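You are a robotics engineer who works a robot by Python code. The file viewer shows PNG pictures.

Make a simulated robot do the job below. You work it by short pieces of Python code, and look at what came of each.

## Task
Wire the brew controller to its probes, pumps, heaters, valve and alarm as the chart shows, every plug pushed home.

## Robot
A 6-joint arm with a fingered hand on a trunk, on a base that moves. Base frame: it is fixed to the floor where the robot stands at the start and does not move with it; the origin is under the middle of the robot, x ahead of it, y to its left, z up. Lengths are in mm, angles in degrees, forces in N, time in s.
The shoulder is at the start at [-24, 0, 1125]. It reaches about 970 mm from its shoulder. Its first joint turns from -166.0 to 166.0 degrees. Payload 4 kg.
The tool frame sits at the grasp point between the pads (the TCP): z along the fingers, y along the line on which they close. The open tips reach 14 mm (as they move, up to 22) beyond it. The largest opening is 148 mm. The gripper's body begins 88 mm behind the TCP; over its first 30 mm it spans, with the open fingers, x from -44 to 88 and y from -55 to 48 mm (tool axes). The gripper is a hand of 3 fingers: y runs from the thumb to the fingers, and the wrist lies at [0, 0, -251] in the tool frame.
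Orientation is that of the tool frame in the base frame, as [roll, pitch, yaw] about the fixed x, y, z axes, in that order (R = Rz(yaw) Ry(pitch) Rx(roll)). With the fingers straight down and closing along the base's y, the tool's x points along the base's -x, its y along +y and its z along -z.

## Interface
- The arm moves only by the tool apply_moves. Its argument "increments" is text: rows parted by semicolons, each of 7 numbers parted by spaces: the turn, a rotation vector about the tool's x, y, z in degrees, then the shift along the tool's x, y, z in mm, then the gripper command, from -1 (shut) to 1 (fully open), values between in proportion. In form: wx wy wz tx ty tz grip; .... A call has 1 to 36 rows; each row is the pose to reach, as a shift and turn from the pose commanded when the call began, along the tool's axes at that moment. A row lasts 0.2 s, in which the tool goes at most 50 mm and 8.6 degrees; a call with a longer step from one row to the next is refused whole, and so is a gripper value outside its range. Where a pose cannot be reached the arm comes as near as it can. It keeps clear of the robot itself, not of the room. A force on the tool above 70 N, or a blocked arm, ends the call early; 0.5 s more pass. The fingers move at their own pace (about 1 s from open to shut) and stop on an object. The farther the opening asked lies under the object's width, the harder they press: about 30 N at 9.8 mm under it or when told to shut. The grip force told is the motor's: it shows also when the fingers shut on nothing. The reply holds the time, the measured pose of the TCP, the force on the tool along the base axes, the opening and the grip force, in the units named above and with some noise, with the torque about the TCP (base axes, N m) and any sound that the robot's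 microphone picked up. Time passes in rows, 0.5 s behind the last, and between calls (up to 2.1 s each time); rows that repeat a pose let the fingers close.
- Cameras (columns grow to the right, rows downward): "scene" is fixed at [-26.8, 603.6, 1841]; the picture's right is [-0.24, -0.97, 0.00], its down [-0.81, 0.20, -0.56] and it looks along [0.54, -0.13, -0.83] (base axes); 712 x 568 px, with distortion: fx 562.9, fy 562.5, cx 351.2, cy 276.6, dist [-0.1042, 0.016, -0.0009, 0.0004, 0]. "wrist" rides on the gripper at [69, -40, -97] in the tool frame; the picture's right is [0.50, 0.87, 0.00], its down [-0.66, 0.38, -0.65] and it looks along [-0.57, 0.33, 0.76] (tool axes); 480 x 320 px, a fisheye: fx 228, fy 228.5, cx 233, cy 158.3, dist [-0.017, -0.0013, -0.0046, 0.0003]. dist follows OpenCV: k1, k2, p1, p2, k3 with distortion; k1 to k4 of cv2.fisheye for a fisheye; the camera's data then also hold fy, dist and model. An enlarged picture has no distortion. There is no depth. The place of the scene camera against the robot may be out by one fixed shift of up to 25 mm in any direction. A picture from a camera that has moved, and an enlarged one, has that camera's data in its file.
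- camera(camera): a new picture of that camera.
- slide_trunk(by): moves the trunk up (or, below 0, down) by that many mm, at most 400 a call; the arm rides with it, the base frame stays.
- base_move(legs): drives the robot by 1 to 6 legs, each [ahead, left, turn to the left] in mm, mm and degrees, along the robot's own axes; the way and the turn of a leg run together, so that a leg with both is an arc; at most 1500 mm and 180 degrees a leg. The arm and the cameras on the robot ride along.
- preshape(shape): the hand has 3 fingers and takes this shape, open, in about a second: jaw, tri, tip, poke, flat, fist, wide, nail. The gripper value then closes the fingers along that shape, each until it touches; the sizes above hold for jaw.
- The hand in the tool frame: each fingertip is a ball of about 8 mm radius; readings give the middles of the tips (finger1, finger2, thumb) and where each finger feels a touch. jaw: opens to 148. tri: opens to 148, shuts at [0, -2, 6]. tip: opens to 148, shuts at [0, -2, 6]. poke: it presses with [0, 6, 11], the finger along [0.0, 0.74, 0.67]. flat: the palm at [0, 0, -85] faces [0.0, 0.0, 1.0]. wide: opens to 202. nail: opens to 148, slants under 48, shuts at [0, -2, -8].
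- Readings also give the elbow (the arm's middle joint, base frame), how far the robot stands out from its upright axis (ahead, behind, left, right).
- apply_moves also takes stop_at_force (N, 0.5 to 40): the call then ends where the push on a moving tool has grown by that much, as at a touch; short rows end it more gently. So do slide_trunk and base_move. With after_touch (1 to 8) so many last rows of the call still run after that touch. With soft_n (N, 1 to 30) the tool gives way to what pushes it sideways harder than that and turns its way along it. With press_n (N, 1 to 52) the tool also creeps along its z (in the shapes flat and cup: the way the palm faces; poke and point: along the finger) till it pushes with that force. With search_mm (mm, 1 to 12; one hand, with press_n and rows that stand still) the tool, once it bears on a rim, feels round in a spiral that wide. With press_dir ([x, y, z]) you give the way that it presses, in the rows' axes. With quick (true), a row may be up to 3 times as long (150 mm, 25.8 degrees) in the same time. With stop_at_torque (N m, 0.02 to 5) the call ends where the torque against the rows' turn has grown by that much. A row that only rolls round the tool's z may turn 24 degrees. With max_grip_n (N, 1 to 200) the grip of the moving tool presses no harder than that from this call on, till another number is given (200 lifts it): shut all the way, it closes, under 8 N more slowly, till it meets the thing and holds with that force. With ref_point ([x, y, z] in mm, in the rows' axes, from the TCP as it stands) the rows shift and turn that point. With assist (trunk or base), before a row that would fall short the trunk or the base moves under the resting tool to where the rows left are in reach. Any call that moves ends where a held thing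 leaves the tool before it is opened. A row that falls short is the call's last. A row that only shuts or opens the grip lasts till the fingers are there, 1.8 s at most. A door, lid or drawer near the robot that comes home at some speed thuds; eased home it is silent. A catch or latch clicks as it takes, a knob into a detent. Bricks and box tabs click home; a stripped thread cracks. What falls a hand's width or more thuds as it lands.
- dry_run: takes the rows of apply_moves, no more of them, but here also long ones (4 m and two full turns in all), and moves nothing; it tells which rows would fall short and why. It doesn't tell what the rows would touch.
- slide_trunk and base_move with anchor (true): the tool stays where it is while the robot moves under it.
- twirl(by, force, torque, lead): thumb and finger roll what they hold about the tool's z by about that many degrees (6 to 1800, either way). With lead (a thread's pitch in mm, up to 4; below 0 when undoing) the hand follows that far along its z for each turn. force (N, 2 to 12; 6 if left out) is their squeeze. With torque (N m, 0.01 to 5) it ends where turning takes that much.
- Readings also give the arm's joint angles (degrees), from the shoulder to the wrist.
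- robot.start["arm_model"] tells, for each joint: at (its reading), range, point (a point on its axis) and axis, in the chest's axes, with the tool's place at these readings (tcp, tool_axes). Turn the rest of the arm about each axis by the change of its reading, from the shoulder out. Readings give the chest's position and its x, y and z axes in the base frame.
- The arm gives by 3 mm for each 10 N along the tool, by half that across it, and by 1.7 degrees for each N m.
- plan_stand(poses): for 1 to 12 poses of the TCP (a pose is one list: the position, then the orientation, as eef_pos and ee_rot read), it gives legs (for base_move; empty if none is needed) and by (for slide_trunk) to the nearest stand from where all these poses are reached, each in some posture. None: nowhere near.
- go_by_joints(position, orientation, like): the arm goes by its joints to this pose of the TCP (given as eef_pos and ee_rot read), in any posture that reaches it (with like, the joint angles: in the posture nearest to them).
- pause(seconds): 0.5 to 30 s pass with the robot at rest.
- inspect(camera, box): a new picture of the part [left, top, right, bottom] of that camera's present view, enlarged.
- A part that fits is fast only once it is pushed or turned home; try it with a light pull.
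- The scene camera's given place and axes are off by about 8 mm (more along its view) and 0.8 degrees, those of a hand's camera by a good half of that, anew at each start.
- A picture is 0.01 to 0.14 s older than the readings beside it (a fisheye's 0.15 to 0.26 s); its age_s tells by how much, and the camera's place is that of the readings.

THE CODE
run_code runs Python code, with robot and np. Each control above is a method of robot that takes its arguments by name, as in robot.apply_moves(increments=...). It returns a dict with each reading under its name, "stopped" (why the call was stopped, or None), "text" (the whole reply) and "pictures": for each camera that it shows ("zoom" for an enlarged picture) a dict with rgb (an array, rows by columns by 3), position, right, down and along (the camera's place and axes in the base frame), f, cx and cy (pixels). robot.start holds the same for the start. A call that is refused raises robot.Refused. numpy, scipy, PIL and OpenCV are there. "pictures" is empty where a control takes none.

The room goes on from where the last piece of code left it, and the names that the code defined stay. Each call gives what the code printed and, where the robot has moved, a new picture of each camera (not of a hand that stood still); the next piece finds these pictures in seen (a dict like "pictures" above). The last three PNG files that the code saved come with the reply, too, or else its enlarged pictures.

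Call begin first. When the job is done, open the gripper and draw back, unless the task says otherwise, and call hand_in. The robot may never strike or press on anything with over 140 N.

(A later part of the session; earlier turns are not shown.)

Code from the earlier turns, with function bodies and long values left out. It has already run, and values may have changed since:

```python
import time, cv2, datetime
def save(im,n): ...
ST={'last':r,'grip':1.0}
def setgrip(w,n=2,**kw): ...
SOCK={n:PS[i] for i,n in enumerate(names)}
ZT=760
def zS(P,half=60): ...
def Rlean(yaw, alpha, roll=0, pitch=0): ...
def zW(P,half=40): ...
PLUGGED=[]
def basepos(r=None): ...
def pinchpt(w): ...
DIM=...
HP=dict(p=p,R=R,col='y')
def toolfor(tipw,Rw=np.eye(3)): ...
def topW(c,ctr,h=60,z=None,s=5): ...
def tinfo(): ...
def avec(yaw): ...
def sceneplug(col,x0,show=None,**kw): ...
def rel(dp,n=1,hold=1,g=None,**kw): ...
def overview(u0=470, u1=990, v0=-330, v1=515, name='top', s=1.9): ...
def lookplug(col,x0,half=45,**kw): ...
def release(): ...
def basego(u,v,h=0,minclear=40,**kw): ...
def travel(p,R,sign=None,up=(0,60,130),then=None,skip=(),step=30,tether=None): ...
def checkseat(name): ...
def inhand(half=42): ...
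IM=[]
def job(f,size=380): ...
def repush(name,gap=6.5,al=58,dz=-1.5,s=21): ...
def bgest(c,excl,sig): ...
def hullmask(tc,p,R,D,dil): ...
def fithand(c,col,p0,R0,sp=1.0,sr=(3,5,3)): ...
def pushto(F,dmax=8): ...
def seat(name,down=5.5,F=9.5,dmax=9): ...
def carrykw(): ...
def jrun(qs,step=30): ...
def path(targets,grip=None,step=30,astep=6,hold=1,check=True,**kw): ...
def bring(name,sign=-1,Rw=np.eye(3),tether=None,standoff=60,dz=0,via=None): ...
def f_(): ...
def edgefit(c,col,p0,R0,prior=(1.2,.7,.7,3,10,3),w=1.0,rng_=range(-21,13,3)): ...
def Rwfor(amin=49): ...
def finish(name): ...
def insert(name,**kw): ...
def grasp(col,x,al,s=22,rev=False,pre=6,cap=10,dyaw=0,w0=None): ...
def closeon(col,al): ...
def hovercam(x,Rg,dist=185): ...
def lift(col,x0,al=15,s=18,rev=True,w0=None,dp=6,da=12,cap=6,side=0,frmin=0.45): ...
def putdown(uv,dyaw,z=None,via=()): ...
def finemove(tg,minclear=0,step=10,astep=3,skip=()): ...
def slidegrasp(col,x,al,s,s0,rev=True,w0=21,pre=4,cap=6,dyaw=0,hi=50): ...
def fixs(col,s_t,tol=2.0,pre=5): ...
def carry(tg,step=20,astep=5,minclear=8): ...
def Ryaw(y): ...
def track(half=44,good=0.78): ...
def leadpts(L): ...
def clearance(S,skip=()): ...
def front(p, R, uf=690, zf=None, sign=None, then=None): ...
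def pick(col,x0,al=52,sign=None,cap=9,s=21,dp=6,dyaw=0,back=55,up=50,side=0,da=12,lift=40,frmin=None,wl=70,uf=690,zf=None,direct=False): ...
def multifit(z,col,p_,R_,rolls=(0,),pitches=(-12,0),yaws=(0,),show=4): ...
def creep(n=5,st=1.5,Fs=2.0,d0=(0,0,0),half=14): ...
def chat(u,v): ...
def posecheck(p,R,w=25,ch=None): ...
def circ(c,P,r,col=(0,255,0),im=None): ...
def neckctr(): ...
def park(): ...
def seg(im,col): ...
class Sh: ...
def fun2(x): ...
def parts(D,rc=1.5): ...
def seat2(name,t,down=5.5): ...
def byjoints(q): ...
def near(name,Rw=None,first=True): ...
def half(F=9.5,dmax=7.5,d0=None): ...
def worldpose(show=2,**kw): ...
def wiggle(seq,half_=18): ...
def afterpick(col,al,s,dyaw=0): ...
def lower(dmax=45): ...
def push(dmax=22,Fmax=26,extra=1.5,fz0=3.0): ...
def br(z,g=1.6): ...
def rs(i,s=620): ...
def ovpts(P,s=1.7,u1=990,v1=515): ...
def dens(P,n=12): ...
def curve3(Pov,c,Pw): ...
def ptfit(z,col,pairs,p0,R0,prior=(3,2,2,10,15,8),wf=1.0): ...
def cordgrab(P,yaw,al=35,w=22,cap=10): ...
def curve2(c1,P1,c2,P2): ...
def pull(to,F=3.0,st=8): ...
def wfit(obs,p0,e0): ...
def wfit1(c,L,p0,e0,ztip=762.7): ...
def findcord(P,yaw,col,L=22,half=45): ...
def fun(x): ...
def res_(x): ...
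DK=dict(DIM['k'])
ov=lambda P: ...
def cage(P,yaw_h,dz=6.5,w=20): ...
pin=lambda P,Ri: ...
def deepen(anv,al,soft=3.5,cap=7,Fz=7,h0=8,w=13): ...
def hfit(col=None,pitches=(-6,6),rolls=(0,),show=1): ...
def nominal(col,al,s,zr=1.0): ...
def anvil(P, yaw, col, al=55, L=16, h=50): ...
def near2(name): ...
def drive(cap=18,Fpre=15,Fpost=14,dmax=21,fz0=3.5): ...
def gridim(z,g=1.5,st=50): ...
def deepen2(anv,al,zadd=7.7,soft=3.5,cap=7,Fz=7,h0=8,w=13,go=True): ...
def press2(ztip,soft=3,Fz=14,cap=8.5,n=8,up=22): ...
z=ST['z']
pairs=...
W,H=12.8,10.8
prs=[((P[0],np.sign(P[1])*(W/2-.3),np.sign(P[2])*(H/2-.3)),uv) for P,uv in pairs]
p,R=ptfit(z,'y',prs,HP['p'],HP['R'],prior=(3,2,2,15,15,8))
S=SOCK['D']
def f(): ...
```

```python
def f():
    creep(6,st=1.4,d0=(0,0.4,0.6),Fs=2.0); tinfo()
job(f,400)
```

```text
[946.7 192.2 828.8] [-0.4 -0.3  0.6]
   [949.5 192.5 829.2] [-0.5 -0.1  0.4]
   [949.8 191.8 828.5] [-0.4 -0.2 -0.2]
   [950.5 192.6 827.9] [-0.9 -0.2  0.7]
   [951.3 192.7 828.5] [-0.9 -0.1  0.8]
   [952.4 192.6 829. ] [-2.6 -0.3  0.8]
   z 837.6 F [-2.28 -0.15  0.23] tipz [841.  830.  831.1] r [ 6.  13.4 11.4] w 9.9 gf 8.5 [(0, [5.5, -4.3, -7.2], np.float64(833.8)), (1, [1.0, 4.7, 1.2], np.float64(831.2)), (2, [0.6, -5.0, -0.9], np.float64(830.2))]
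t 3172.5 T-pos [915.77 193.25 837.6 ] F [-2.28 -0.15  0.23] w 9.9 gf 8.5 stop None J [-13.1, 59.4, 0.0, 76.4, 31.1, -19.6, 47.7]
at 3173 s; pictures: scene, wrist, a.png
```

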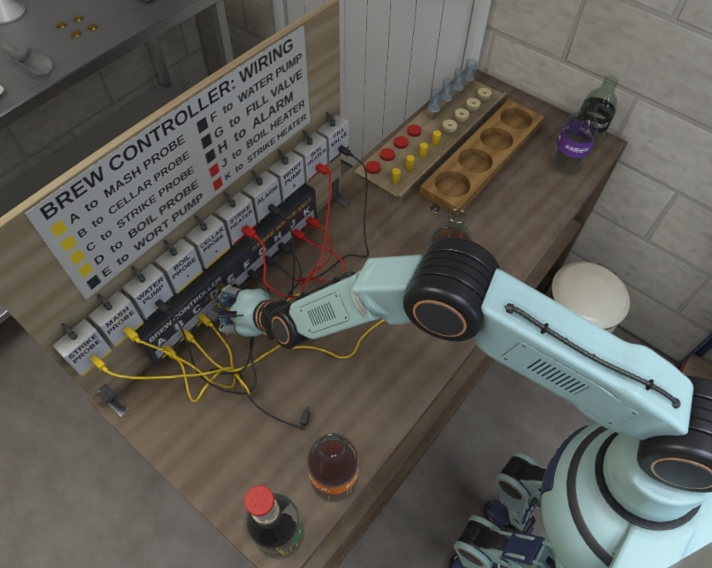

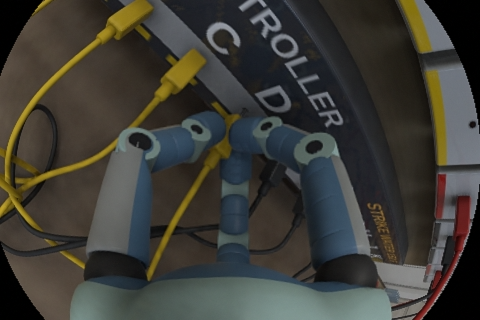

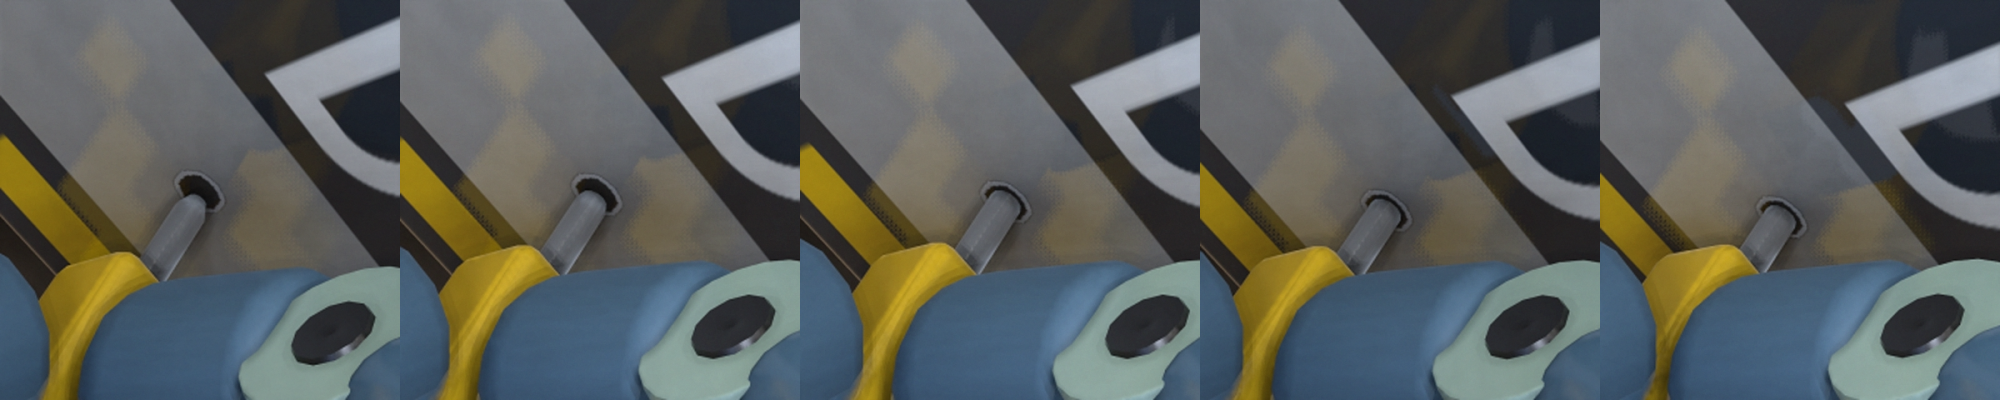

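```python
def f():
    creep(2,st=1.5,Fs=4.0); IM.clear()
    ST['sn']=drive(Fpre=16); IM.append(br(inhand(44),1.5)); IM.append(br(zS([935,194,830],14),1.5))
job(f,560)
```

```text
[952.7 192.5 828.7] [-0.5 -0.1  0.6]
   [956.9 191.8 828.9] [-0.2 -0.1  0.7]
   drive 1.5(921.5): -3.0 -0.1 2.5  | 3.0(922.1): -4.3 -0.7 2.7  | 4.5(921.4): -6.6 -0.1 3.2  | 6.0(924.2): -8.0 -0.6 3.3  | 7.5(924.3): -10.1 -0.6 3.8  | 9.0(925.7): -7.9 -0.9 3.4  | 10.5(927.7): -7.8 0.1 4.2 snap | 12.0(928.2): -9.9 -0.3 3.6  | 13.5(928.0): -12.6 -1.0 4.2  | 15.0(928.4): -15.5 -1.3 3.7 
   z 838.2 F [-15.48  -1.33   3.74] tipz [839.7 831.2 832.4] r [ 3.1 12.  11.6] w 10.1 gf 18.1 [(0, [5.4, -3.3, -7.6], np.float64(832.1)), (1, [1.5, 4.0, -0.7], np.float64(830.4)), (2, [-0.2, -5.5, -0.3], np.float64(832.1))]
t 3187.7 T-pos [928.45 192.91 838.2 ] F [-15.48  -1.33   3.74] w 10.1 gf 18.1 stop None J [-12.8, 60.8, 0.0, 72.5, 34.9, -17.2, 43.6]
at 3188 s; pictures: scene, wrist, a.png
```

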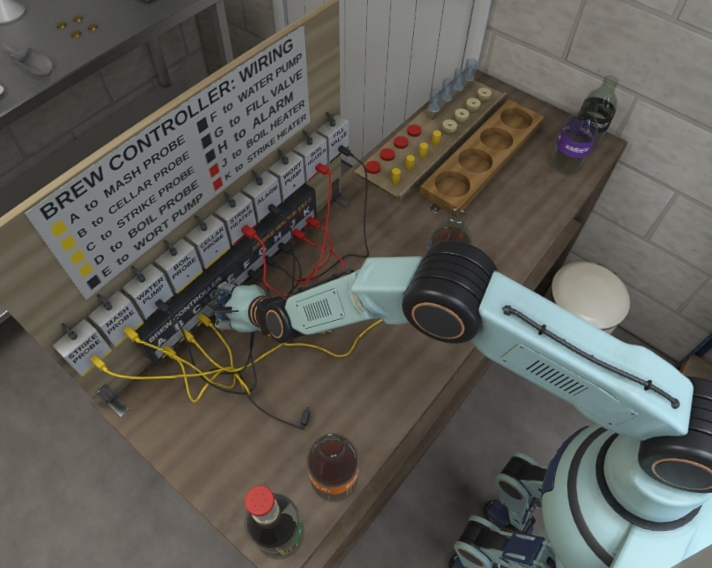

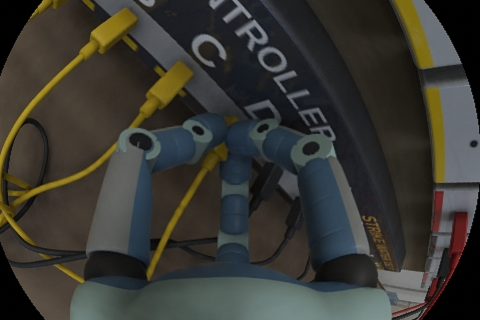

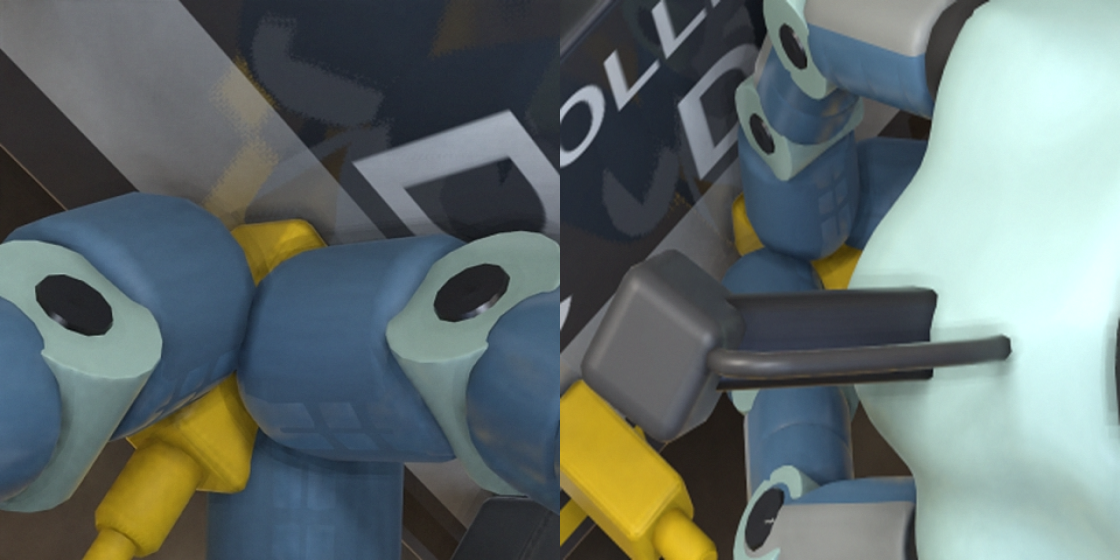

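```python
def f():
    release(); PLUGGED.append('D'); IM.append(checkseat('D'))
    park()
job(f,560)
overview(470,990,-330,515,'top')
```

```text
t 3200.8 T-pos [ 640.3  -390.98 1171.9 ] F [-0.36 -0.48 -0.3 ] w 24.3 gf 0.0 stop None J [50.9, 13.8, 0.0, 108.4, -71.9, -26.2, 123.4]
at 3201 s; pictures: scene, wrist, a.png, top.png
```

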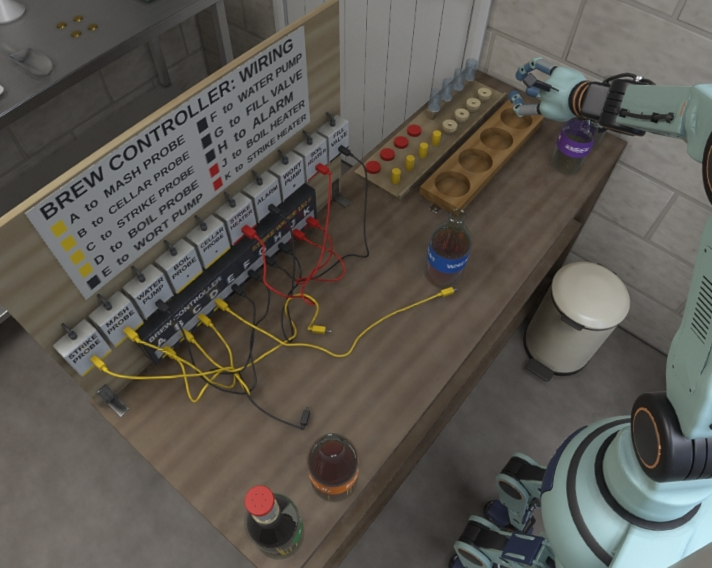

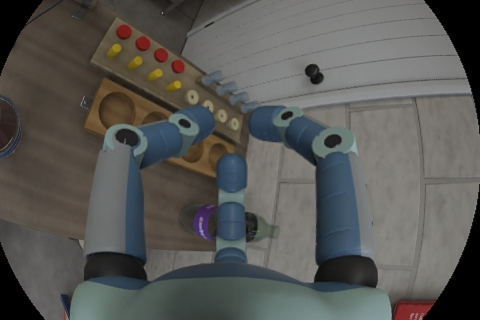

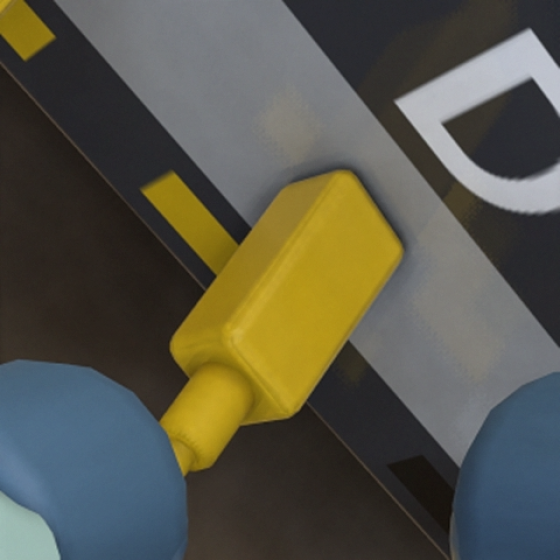

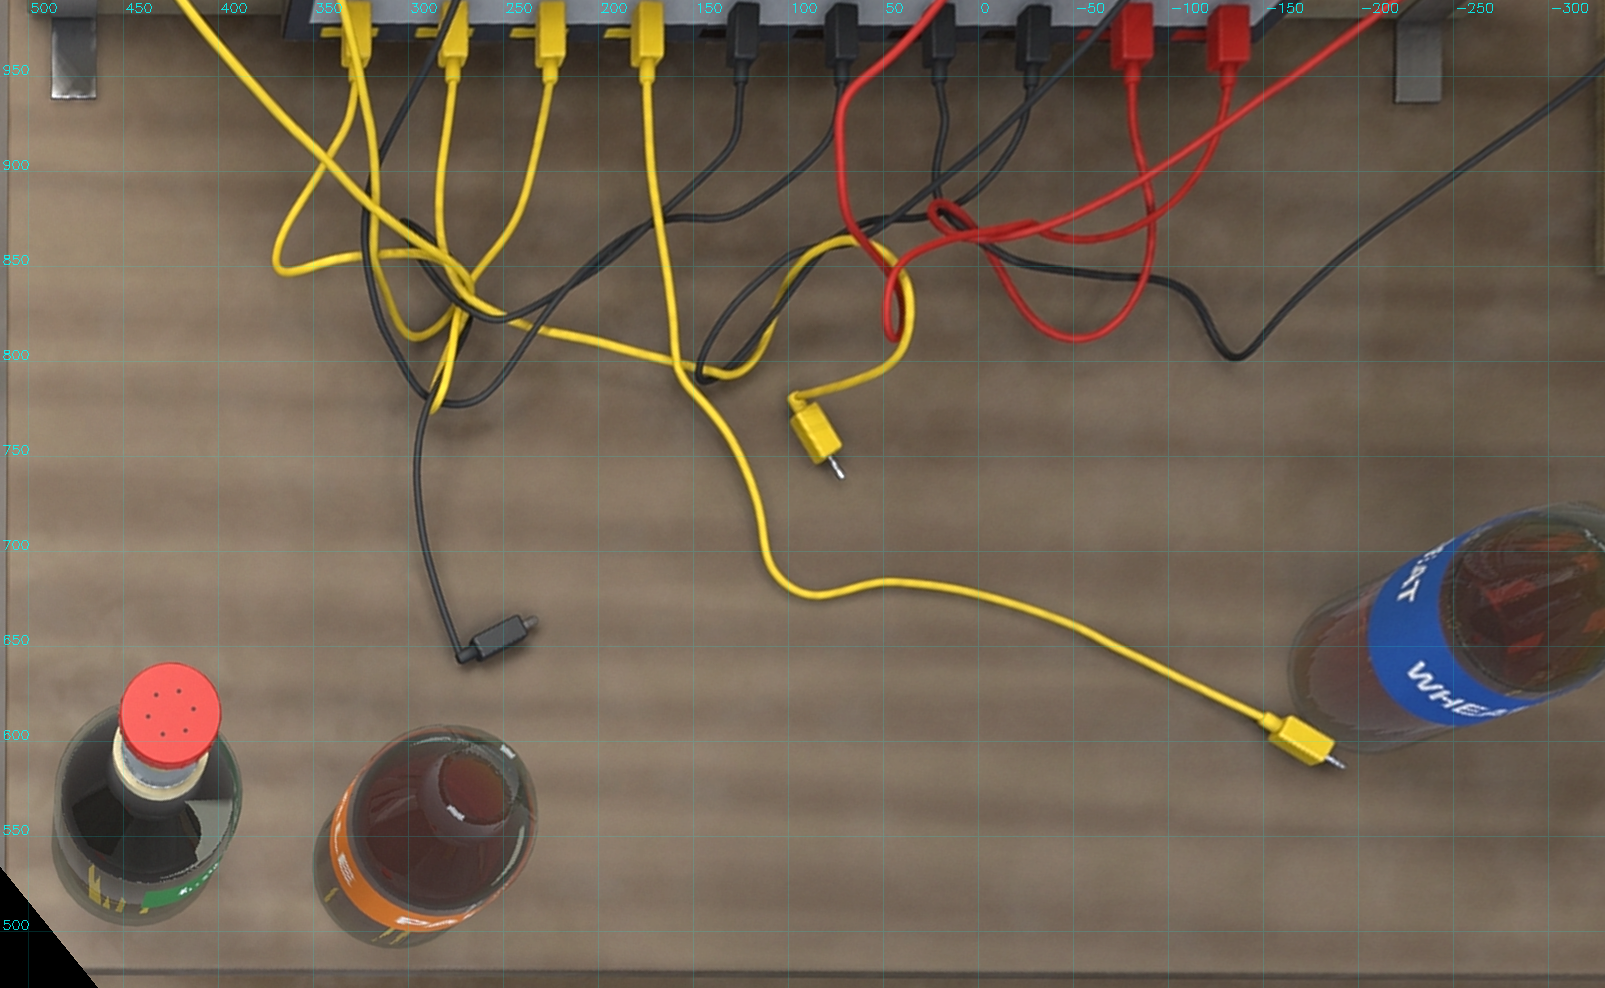

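```python
z1=zS([835,275,785],38); save(cv2.resize(br(z1,1.45),None,fx=1.6,fy=1.6,interpolation=cv2.INTER_CUBIC),'s1')
z2=zS([865,180,800],38); save(cv2.resize(br(z2,1.6),None,fx=1.6,fy=1.6,interpolation=cv2.INTER_CUBIC),'s2')
z3=zS([830,80,800],42); save(cv2.resize(br(z3,1.5),None,fx=1.6,fy=1.6,interpolation=cv2.INTER_CUBIC),'s3')
```

```text
at 3201 s; pictures: s1.png, s2.png, s3.png
```

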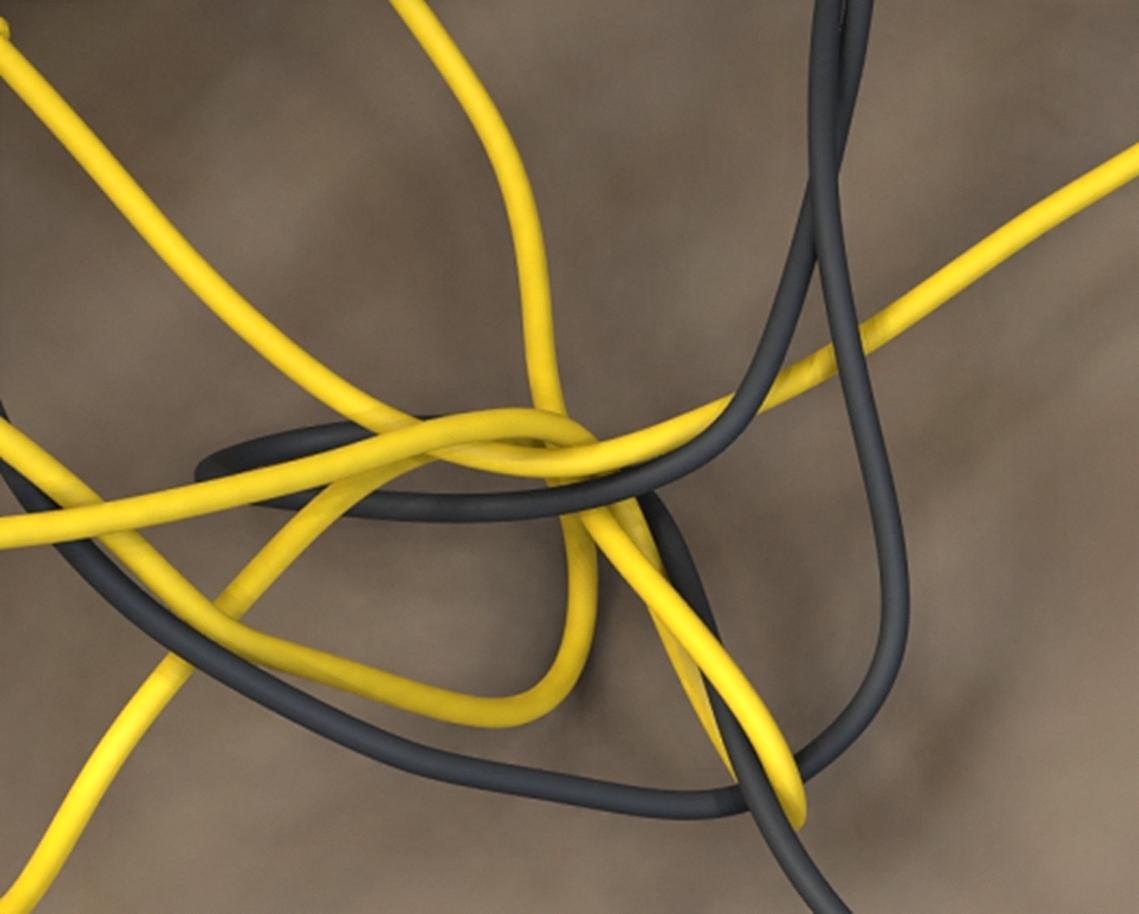

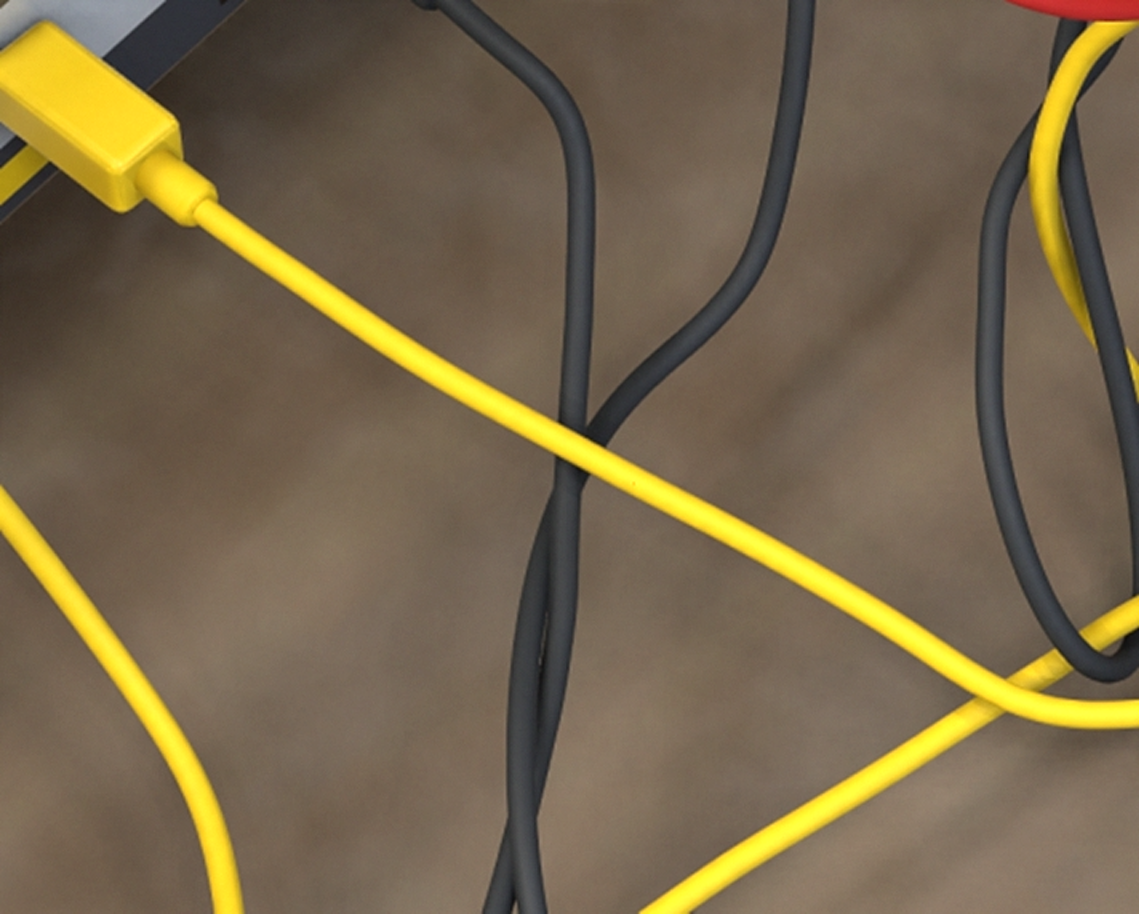

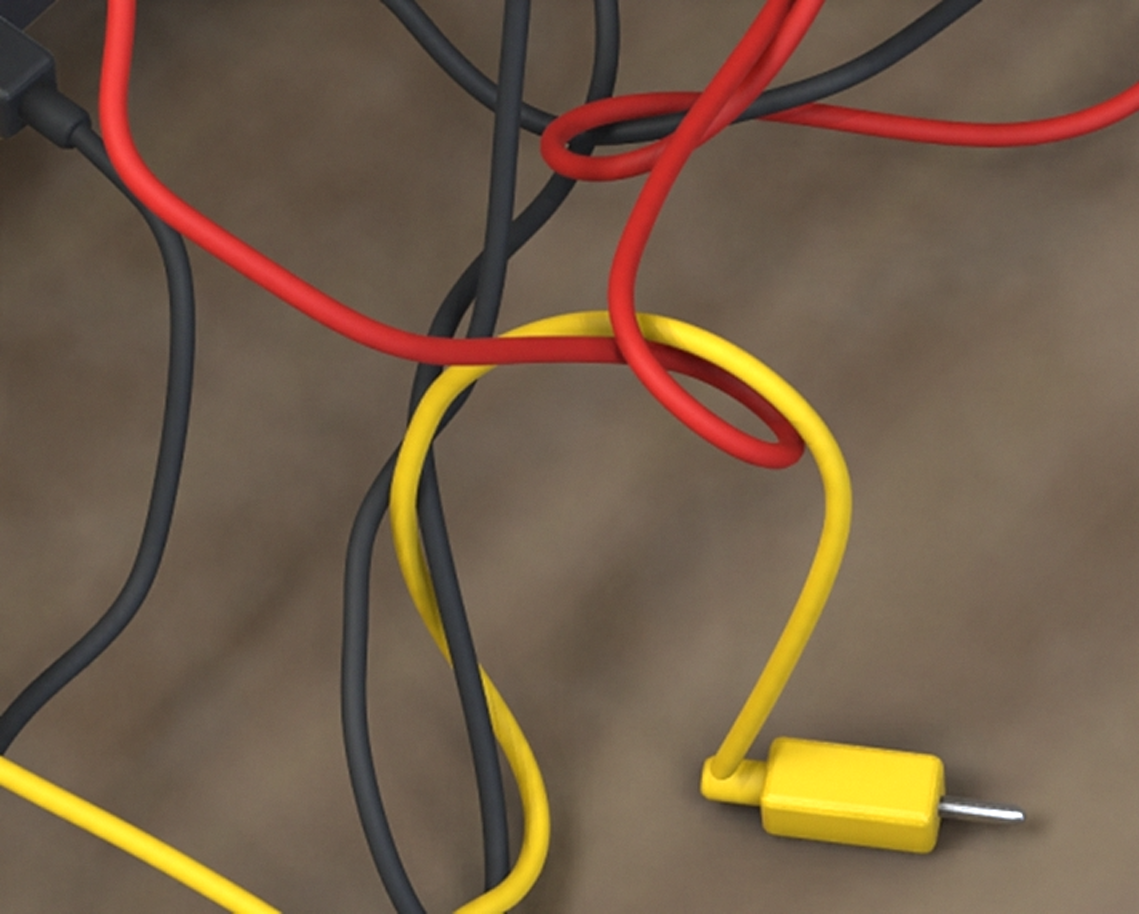

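```python
x=sceneplug('k',np.array([659,238,-63.]),show='s1'); ST['x']=x
print(basepos())
for al,rev,dy in ((20,False,0),(15,False,0),(25,False,0),(30,False,15),(15,True,0),(20,False,-20)):
    Rg=Rlean(x[2]+dy+(180 if rev else 0),al); pg=np.r_[x[:2],ZT+9.3]-avec(x[2])*21-Rg@pinchpt(25)
    print(al,rev,dy,posecheck(pg,Rg))
```

```text
scene fit [660.23 240.76 -62.86] 0.68 0.88 122
[157.65  40.15   0.8 ]
20 False 0 [([-30, 53, 0, 88, 142, -40, 4], {'pale': 15})]
15 False 0 [([-28, 52, 0, 89, 148, -37, -3], {'pale': 21})]
25 False 0 [([-32, 54, 0, 87, 136, -44, 11], {'lager': 36, 'pale': 9}), ([-32, 54, 0, 87, -44, 44, -169], {'lager': 36, 'pale': 9})]
30 False 15 [([-34, 53, 0, 94, 119, -40, 14], {'lager': 23, 'pale': -12}), ([-34, 53, 0, 94, -61, 40, -166], {'lager': 23, 'pale': -12})]
15 True 0 [([-16, 52, 0, 87, 21, 39, -57], {'pale': 10}), ([-16, 52, 0, 87, -159, -39, 123], {'pale': 10})]
20 False -20 [([-29, 55, 0, 81, 150, -49, 15], {'pale': 19}), ([-29, 55, 0, 81, -30, 49, -165], {'pale': 19})]
at 3201 s; pictures: s1.png
```

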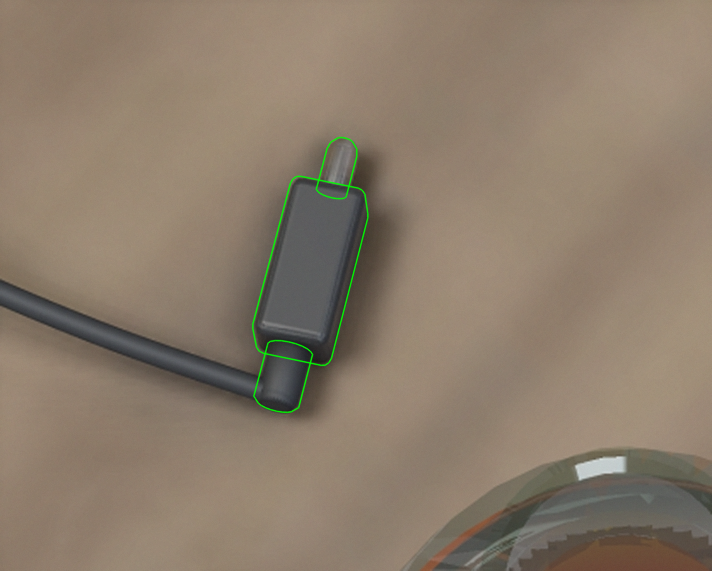

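```python
print(DK); DIM['k'].update(W=10.8,H=12.8)
def f():
    x0=ST['x']; Rg=Rlean(x0[2],18); setgrip(60); ph=hovercam(x0,Rg); ph[2]=max(ph[2],ZT+70); print(ph,posecheck(ph,Rg,w=60))
    travel(ph,Rg,then=[(np.r_[x0[:2],ZT+16],Rg)]); x,fr,im=lookplug('k',x0,dp=6,da=12); IM.append(im); ST['x']=x
job(f,560)
```

```text
{'L': 28, 'W': 13, 'H': 12, 'Lr': 9.6, 'Dr': 7.8, 'Lp': 9.7, 'Dp': 5.3}
[660.   268.76 830.  ] [([-30, 48, 0, 87, 148, -45, -2], {'pale': 14})]
wrist fit [659.76 239.36 -64.34] 1.71 0.52 120
t 3207.7 T-pos [655.93 267.07 827.1 ] F [ 0.16 -0.07  0.34] w 59.7 gf 0.1 stop None J [-30.6, 47.5, 0.0, 88.1, 147.4, -43.9, -1.6]
at 3208 s; pictures: scene, wrist, a.png
```

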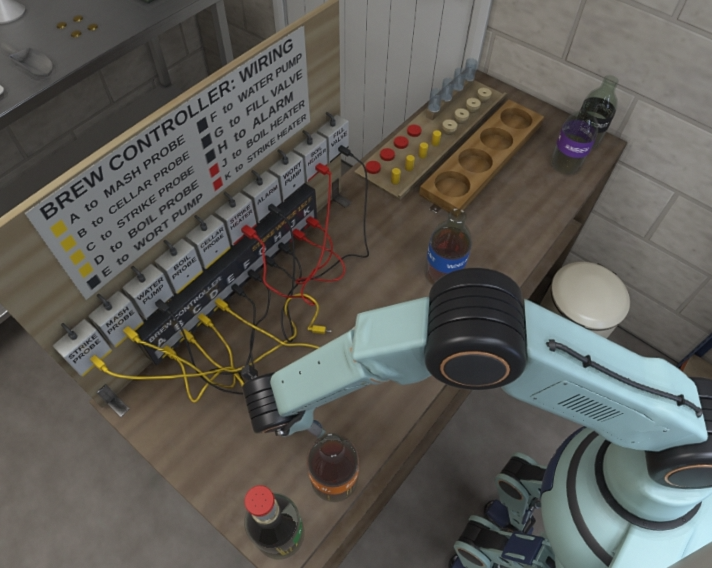

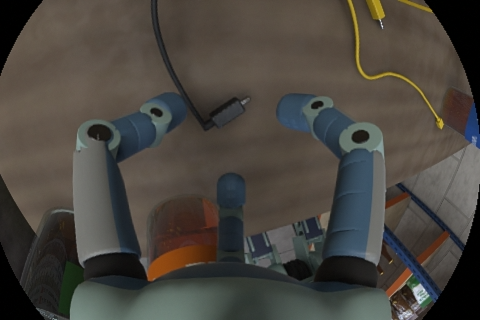

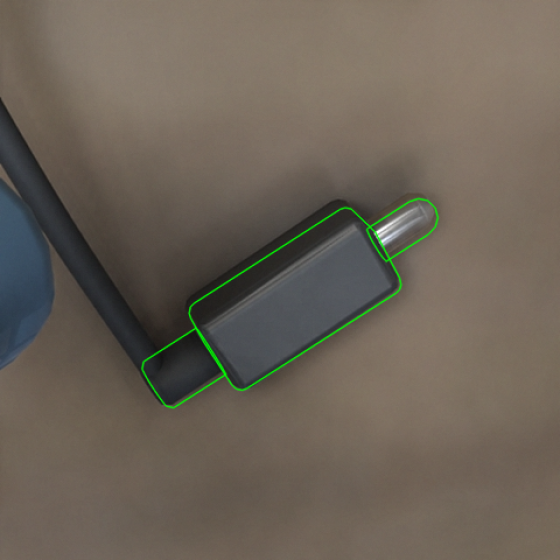

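```python
def f():
    x=ST['x'].copy(); a=avec(x[2]); x[:2]+=0.5*np.array([-a[1],a[0]])
    grasp('k',x,18,s=20,pre=4,cap=6); rel([0,0,0],hold=2,max_grip_n=8); rel([0,0,24],n=4,hold=3); tinfo(); IM.append(br(inhand(60),1.5))
job(f,560)
```

```text
z 779.5 F [0.7  0.21 4.87] tipz [779.2 770.9 771. ] r [18.2 19.4 18. ] w 22.2 gf 0.1 [(2, [-1.9, 1.4, -10.6], np.float64(760.5))]
   z 777.9 F [0.33 0.69 2.8 ] tipz [778.  772.  770.5] r [13.5 13.4 15.7] w 19.5 gf 5.7 [(0, [-0.8, 1.8, -7.2], np.float64(770.9)), (1, [4.4, 2.5, 0.1], np.float64(772.1)), (2, [-5.4, -3.7, 0.0], np.float64(770.5))]
   z 798.5 F [-0.19  0.06 -0.55] tipz [798.1 792.  792.3] r [11.1 14.2 15.8] w 15.7 gf 5.4 [(0, [0.5, 1.3, -8.0], np.float64(790.1)), (1, [5.3, 3.4, -0.6], np.float64(791.5)), (2, [-6.7, -4.1, -0.4], np.float64(792.0))]
t 3225.0 T-pos [654.71 253.55 798.5 ] F [-0.19  0.06 -0.55] w 15.7 gf 5.4 stop None J [-29.2, 50.1, 0.0, 88.4, 145.9, -41.5, 1.2]
at 3225 s; pictures: scene, wrist, a.png
```

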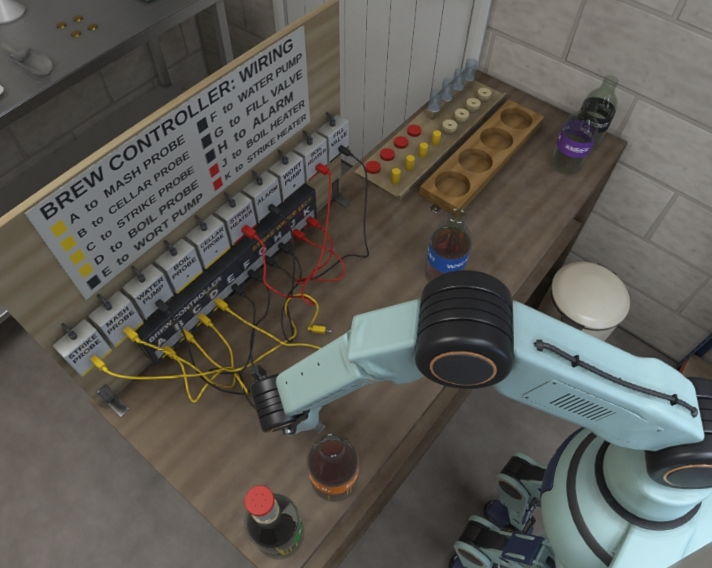

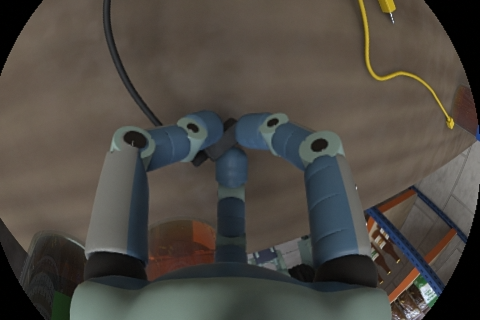

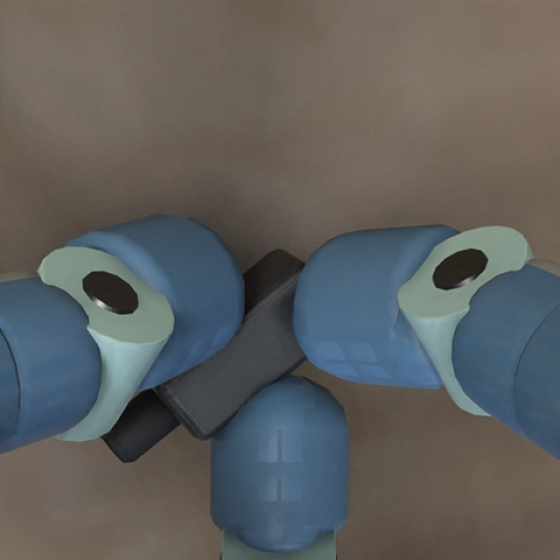

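```python
def f():
    carry([pin((672,190,808),Rlean(-55,20)),pin((690,120,812),Rlean(-25,35)),pin((700,80,812),Rlean(5,50))],step=14,astep=5); tinfo(); IM.append(br(inhand(44),1.6))
    ST['A']=anvil([722,117],14,'y',L=14); tinfo(); IM.append(br(inhand(44),1.6))
job(f,500)
```

```text
q [ -3.  45.   0. 125.  -2. -47.  60.] err 0.0 jump 14 marg 19 clear {'pale': 24, 'table': 25}
cable force [ 0.14  0.62 -0.4 ] 15.8
   z 824.4 F [ 0.14  0.62 -0.4 ] tipz [830.7 816.5 816. ] r [11.4 14.2 15.8] w 15.8 gf 3.6 [(1, [0.0, 6.3, -1.0], np.float64(815.5)), (2, [1.9, -6.4, -0.7], np.float64(815.3))]
cord [721.8 117.6 762. ] 15.0 n 29 width 4.6 res 0.27
   z 808.8 F [0.33 0.17 0.01] tipz [816.  800.9 800.3] r [11.4 14.2 15.8] w 16.0 gf 4.0 [(1, [-1.6, 6.4, -1.0], np.float64(799.9)), (2, [3.0, -5.9, -0.7], np.float64(799.6))]
t 3234.9 T-pos [723.98  56.35 808.8 ] F [0.33 0.17 0.01] w 16.0 gf 4.0 stop None J [5.1, 49.8, 0.0, 119.6, -19.5, -52.5, 61.9]
at 3235 s; pictures: scene, wrist, a.png
```

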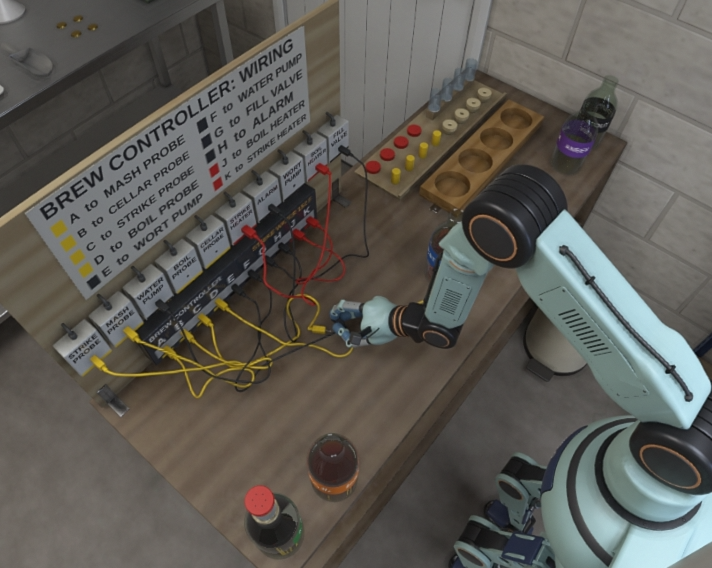

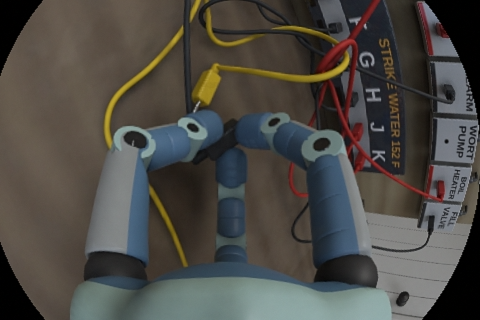

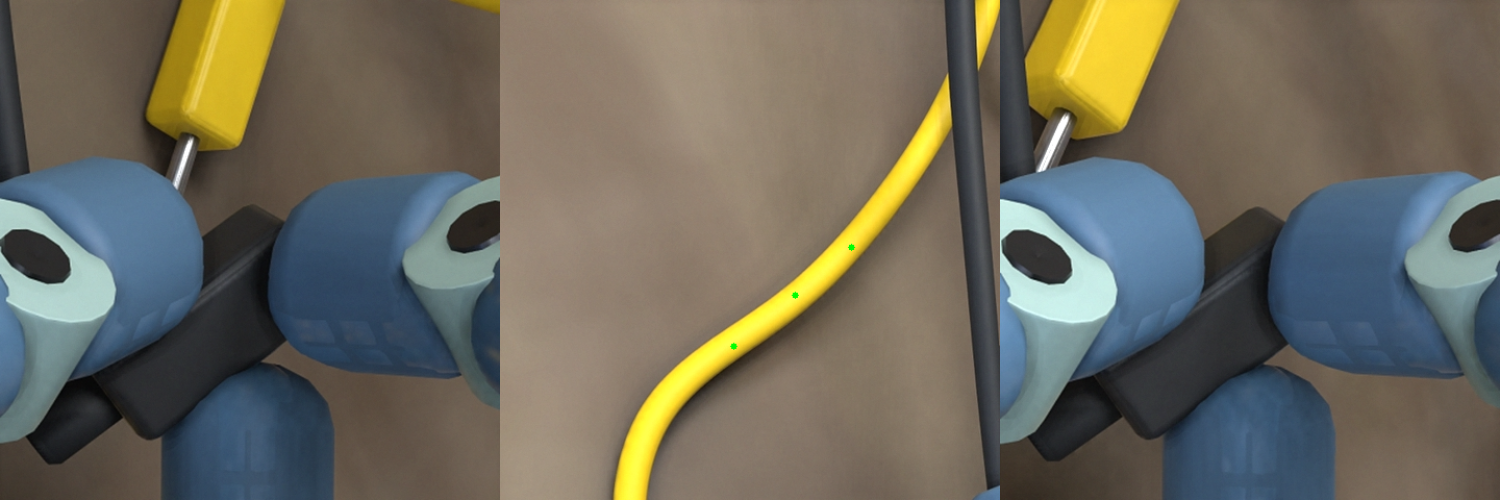

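```python
def f():
    carry([pin((700,55,810),Rlean(-35,48)),pin((680,45,812),Rlean(-88,53))],step=14,astep=5); tinfo(); IM.append(br(inhand(44),1.6))
    ST['A']=anvil([682,35],-93,'y',L=14); tinfo(); IM.append(br(inhand(44),1.6))
job(f,500)
```

```text
q [-20.  59.   0.  82. 123. -70.  28.] err 0.0 jump 9 marg 25 clear {'pale': 35, 'table': 32}
cable force [ 0.44  0.75 -0.02] 16.1
   z 822.2 F [ 0.44  0.75 -0.02] tipz [827.5 812.6 813.7] r [10.  16.1 14. ] w 16.1 gf 3.5 [(1, [7.7, -1.1, 1.3], np.float64(813.9)), (2, [-6.1, 0.7, 0.5], np.float64(814.2))]
cord [683.9  34.9 762. ] -94.1 n 29 width 4.2 res 0.2
   z 811.1 F [ 0.36  0.47 -0.58] tipz [816.7 801.4 802.7] r [10.  16.1 14. ] w 15.9 gf 4.0 [(1, [7.1, -1.4, 1.1], np.float64(802.5)), (2, [-6.1, 0.3, -0.5], np.float64(802.2))]
t 3242.0 T-pos [624.36  49.98 811.1 ] F [ 0.36  0.47 -0.58] w 15.9 gf 4.0 stop None J [-21.9, 58.3, 0.0, 88.2, 125.7, -70.9, 36.2]
at 3242 s; pictures: scene, wrist, a.png
```

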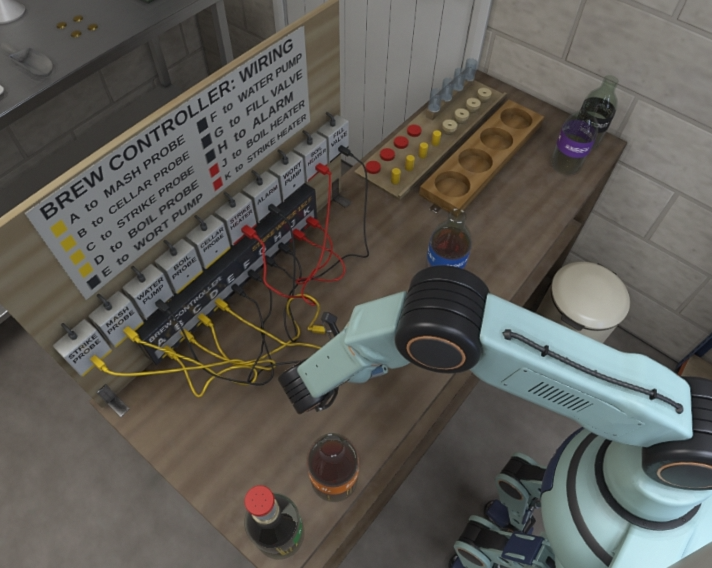

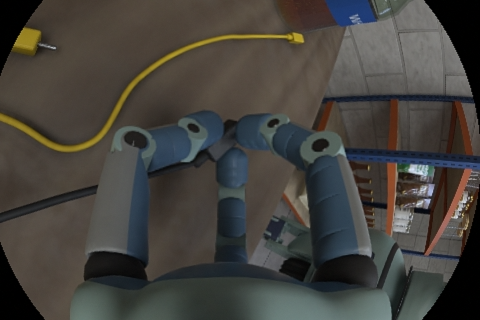

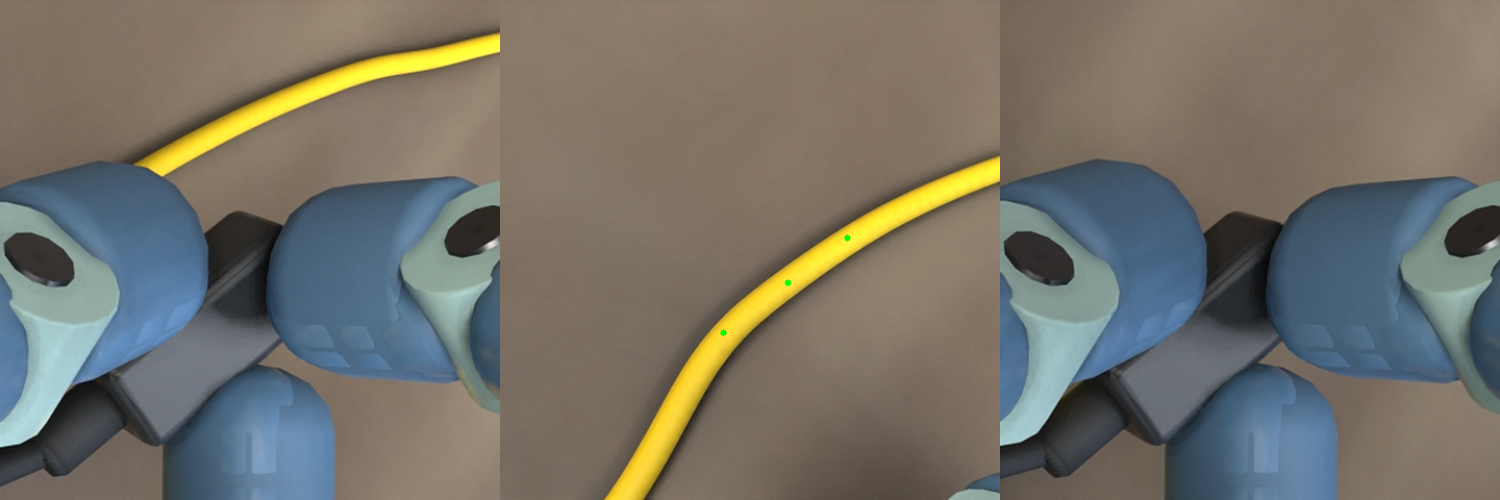

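```python
def f():
    A=ST['A'].copy(); A[:2]+=avec(A[2])[:2]*4; A[2]-=1
    deepen(A,55,h0=16,w=14,cap=8.5,Fz=8)
    nominal('k',55,20,zr=0); hfit(rolls=(-8,0,8))
job(f,500)
```

```text
z 783.3 F [0.08 0.13 0.11] tipz [791.1 775.5 774.1] r [12.3 14.8 14.7] w 16.1 gf 3.3 [(1, [6.9, -0.3, -1.0], np.float64(774.5)), (2, [-6.5, 0.5, 0.7], np.float64(774.8))]
   z 776.6 F [3.17 0.37 8.32] tipz [782.2 769.5 768.4] r [ 9.1 14.3 13.1] w 12.9 gf 3.8 [(1, [5.5, -0.4, 0.4], np.float64(769.9)), (2, [-4.3, -2.6, -5.0], np.float64(763.4))]
   z 798.1 F [-0.04  0.07 -0.11] tipz [802.2 791.7 789.5] r [ 7.2 13.9 13.2] w 10.5 gf 4.4 [(1, [5.1, -2.0, -0.6], np.float64(791.0)), (2, [-6.0, 0.8, 1.1], np.float64(790.6))]
(-8, -6, 0) [-1.6  0.   0.8  0.7 10.  -0.1] 0.63 lean 59 [[-13.5, -0.5, 12.7], [-17.6, -12.9, 0.2], [-18.2, 12.0, 1.1]]
(8, 6, 0) [-0.7 -0.  -0.4 -0.6  3.3  2.1] 0.627 lean 64 [[-15.6, 2.1, 13.9], [-19.7, -12.8, 4.6], [-18.4, 11.5, -0.8]]
  world yaw,pitch(+down),roll [-96.9   4.   -7. ]
t 3254.7 T-pos [682.92  32.53 798.1 ] F [-0.04  0.07 -0.11] w 10.5 gf 4.4 stop None J [-17.9, 65.3, 0.0, 72.2, 126.9, -75.1, 28.1]
at 3255 s; pictures: scene, wrist, a.png
```

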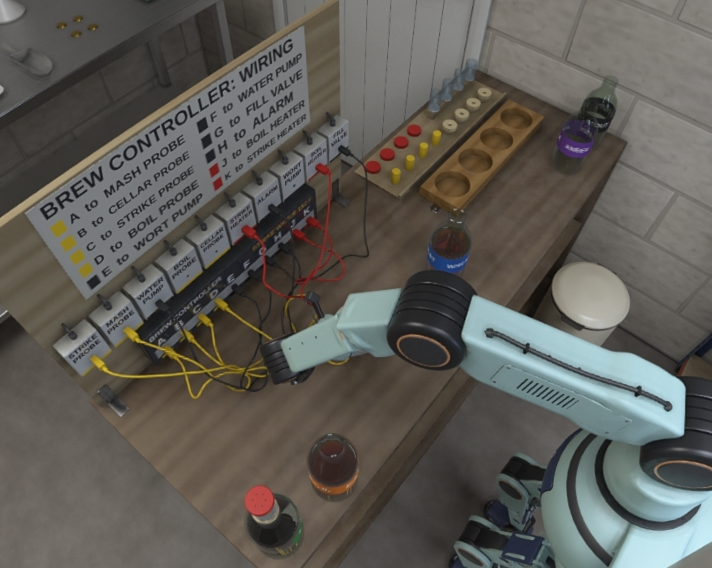

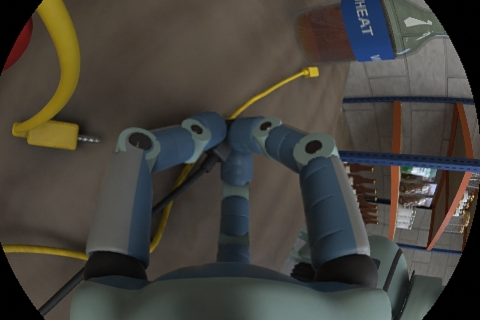

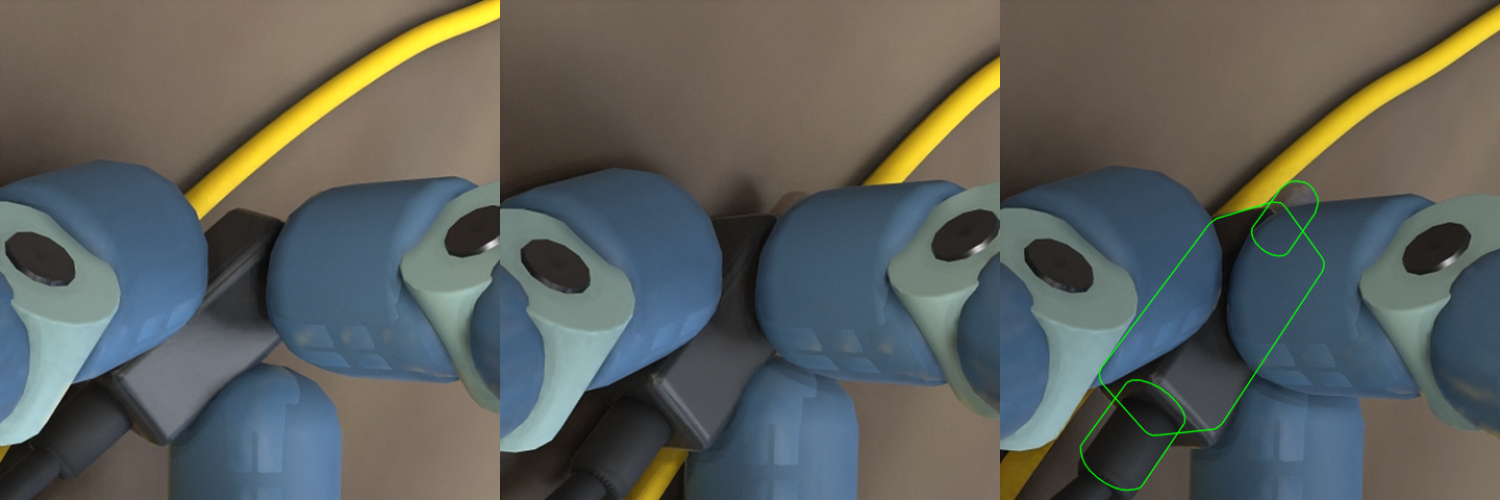

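```python
ST['z']=inhand(44); save(gridim(ST['z'],2.6),'s1')
z=zW([683,20,ZT+2],80); a=topW(z,[685,20],70,z=ZT+2,s=4); save(np.clip(a*1.6,0,255).astype(np.uint8),'s2')
```

```text
at 3255 s; pictures: s1.png, s2.png
```

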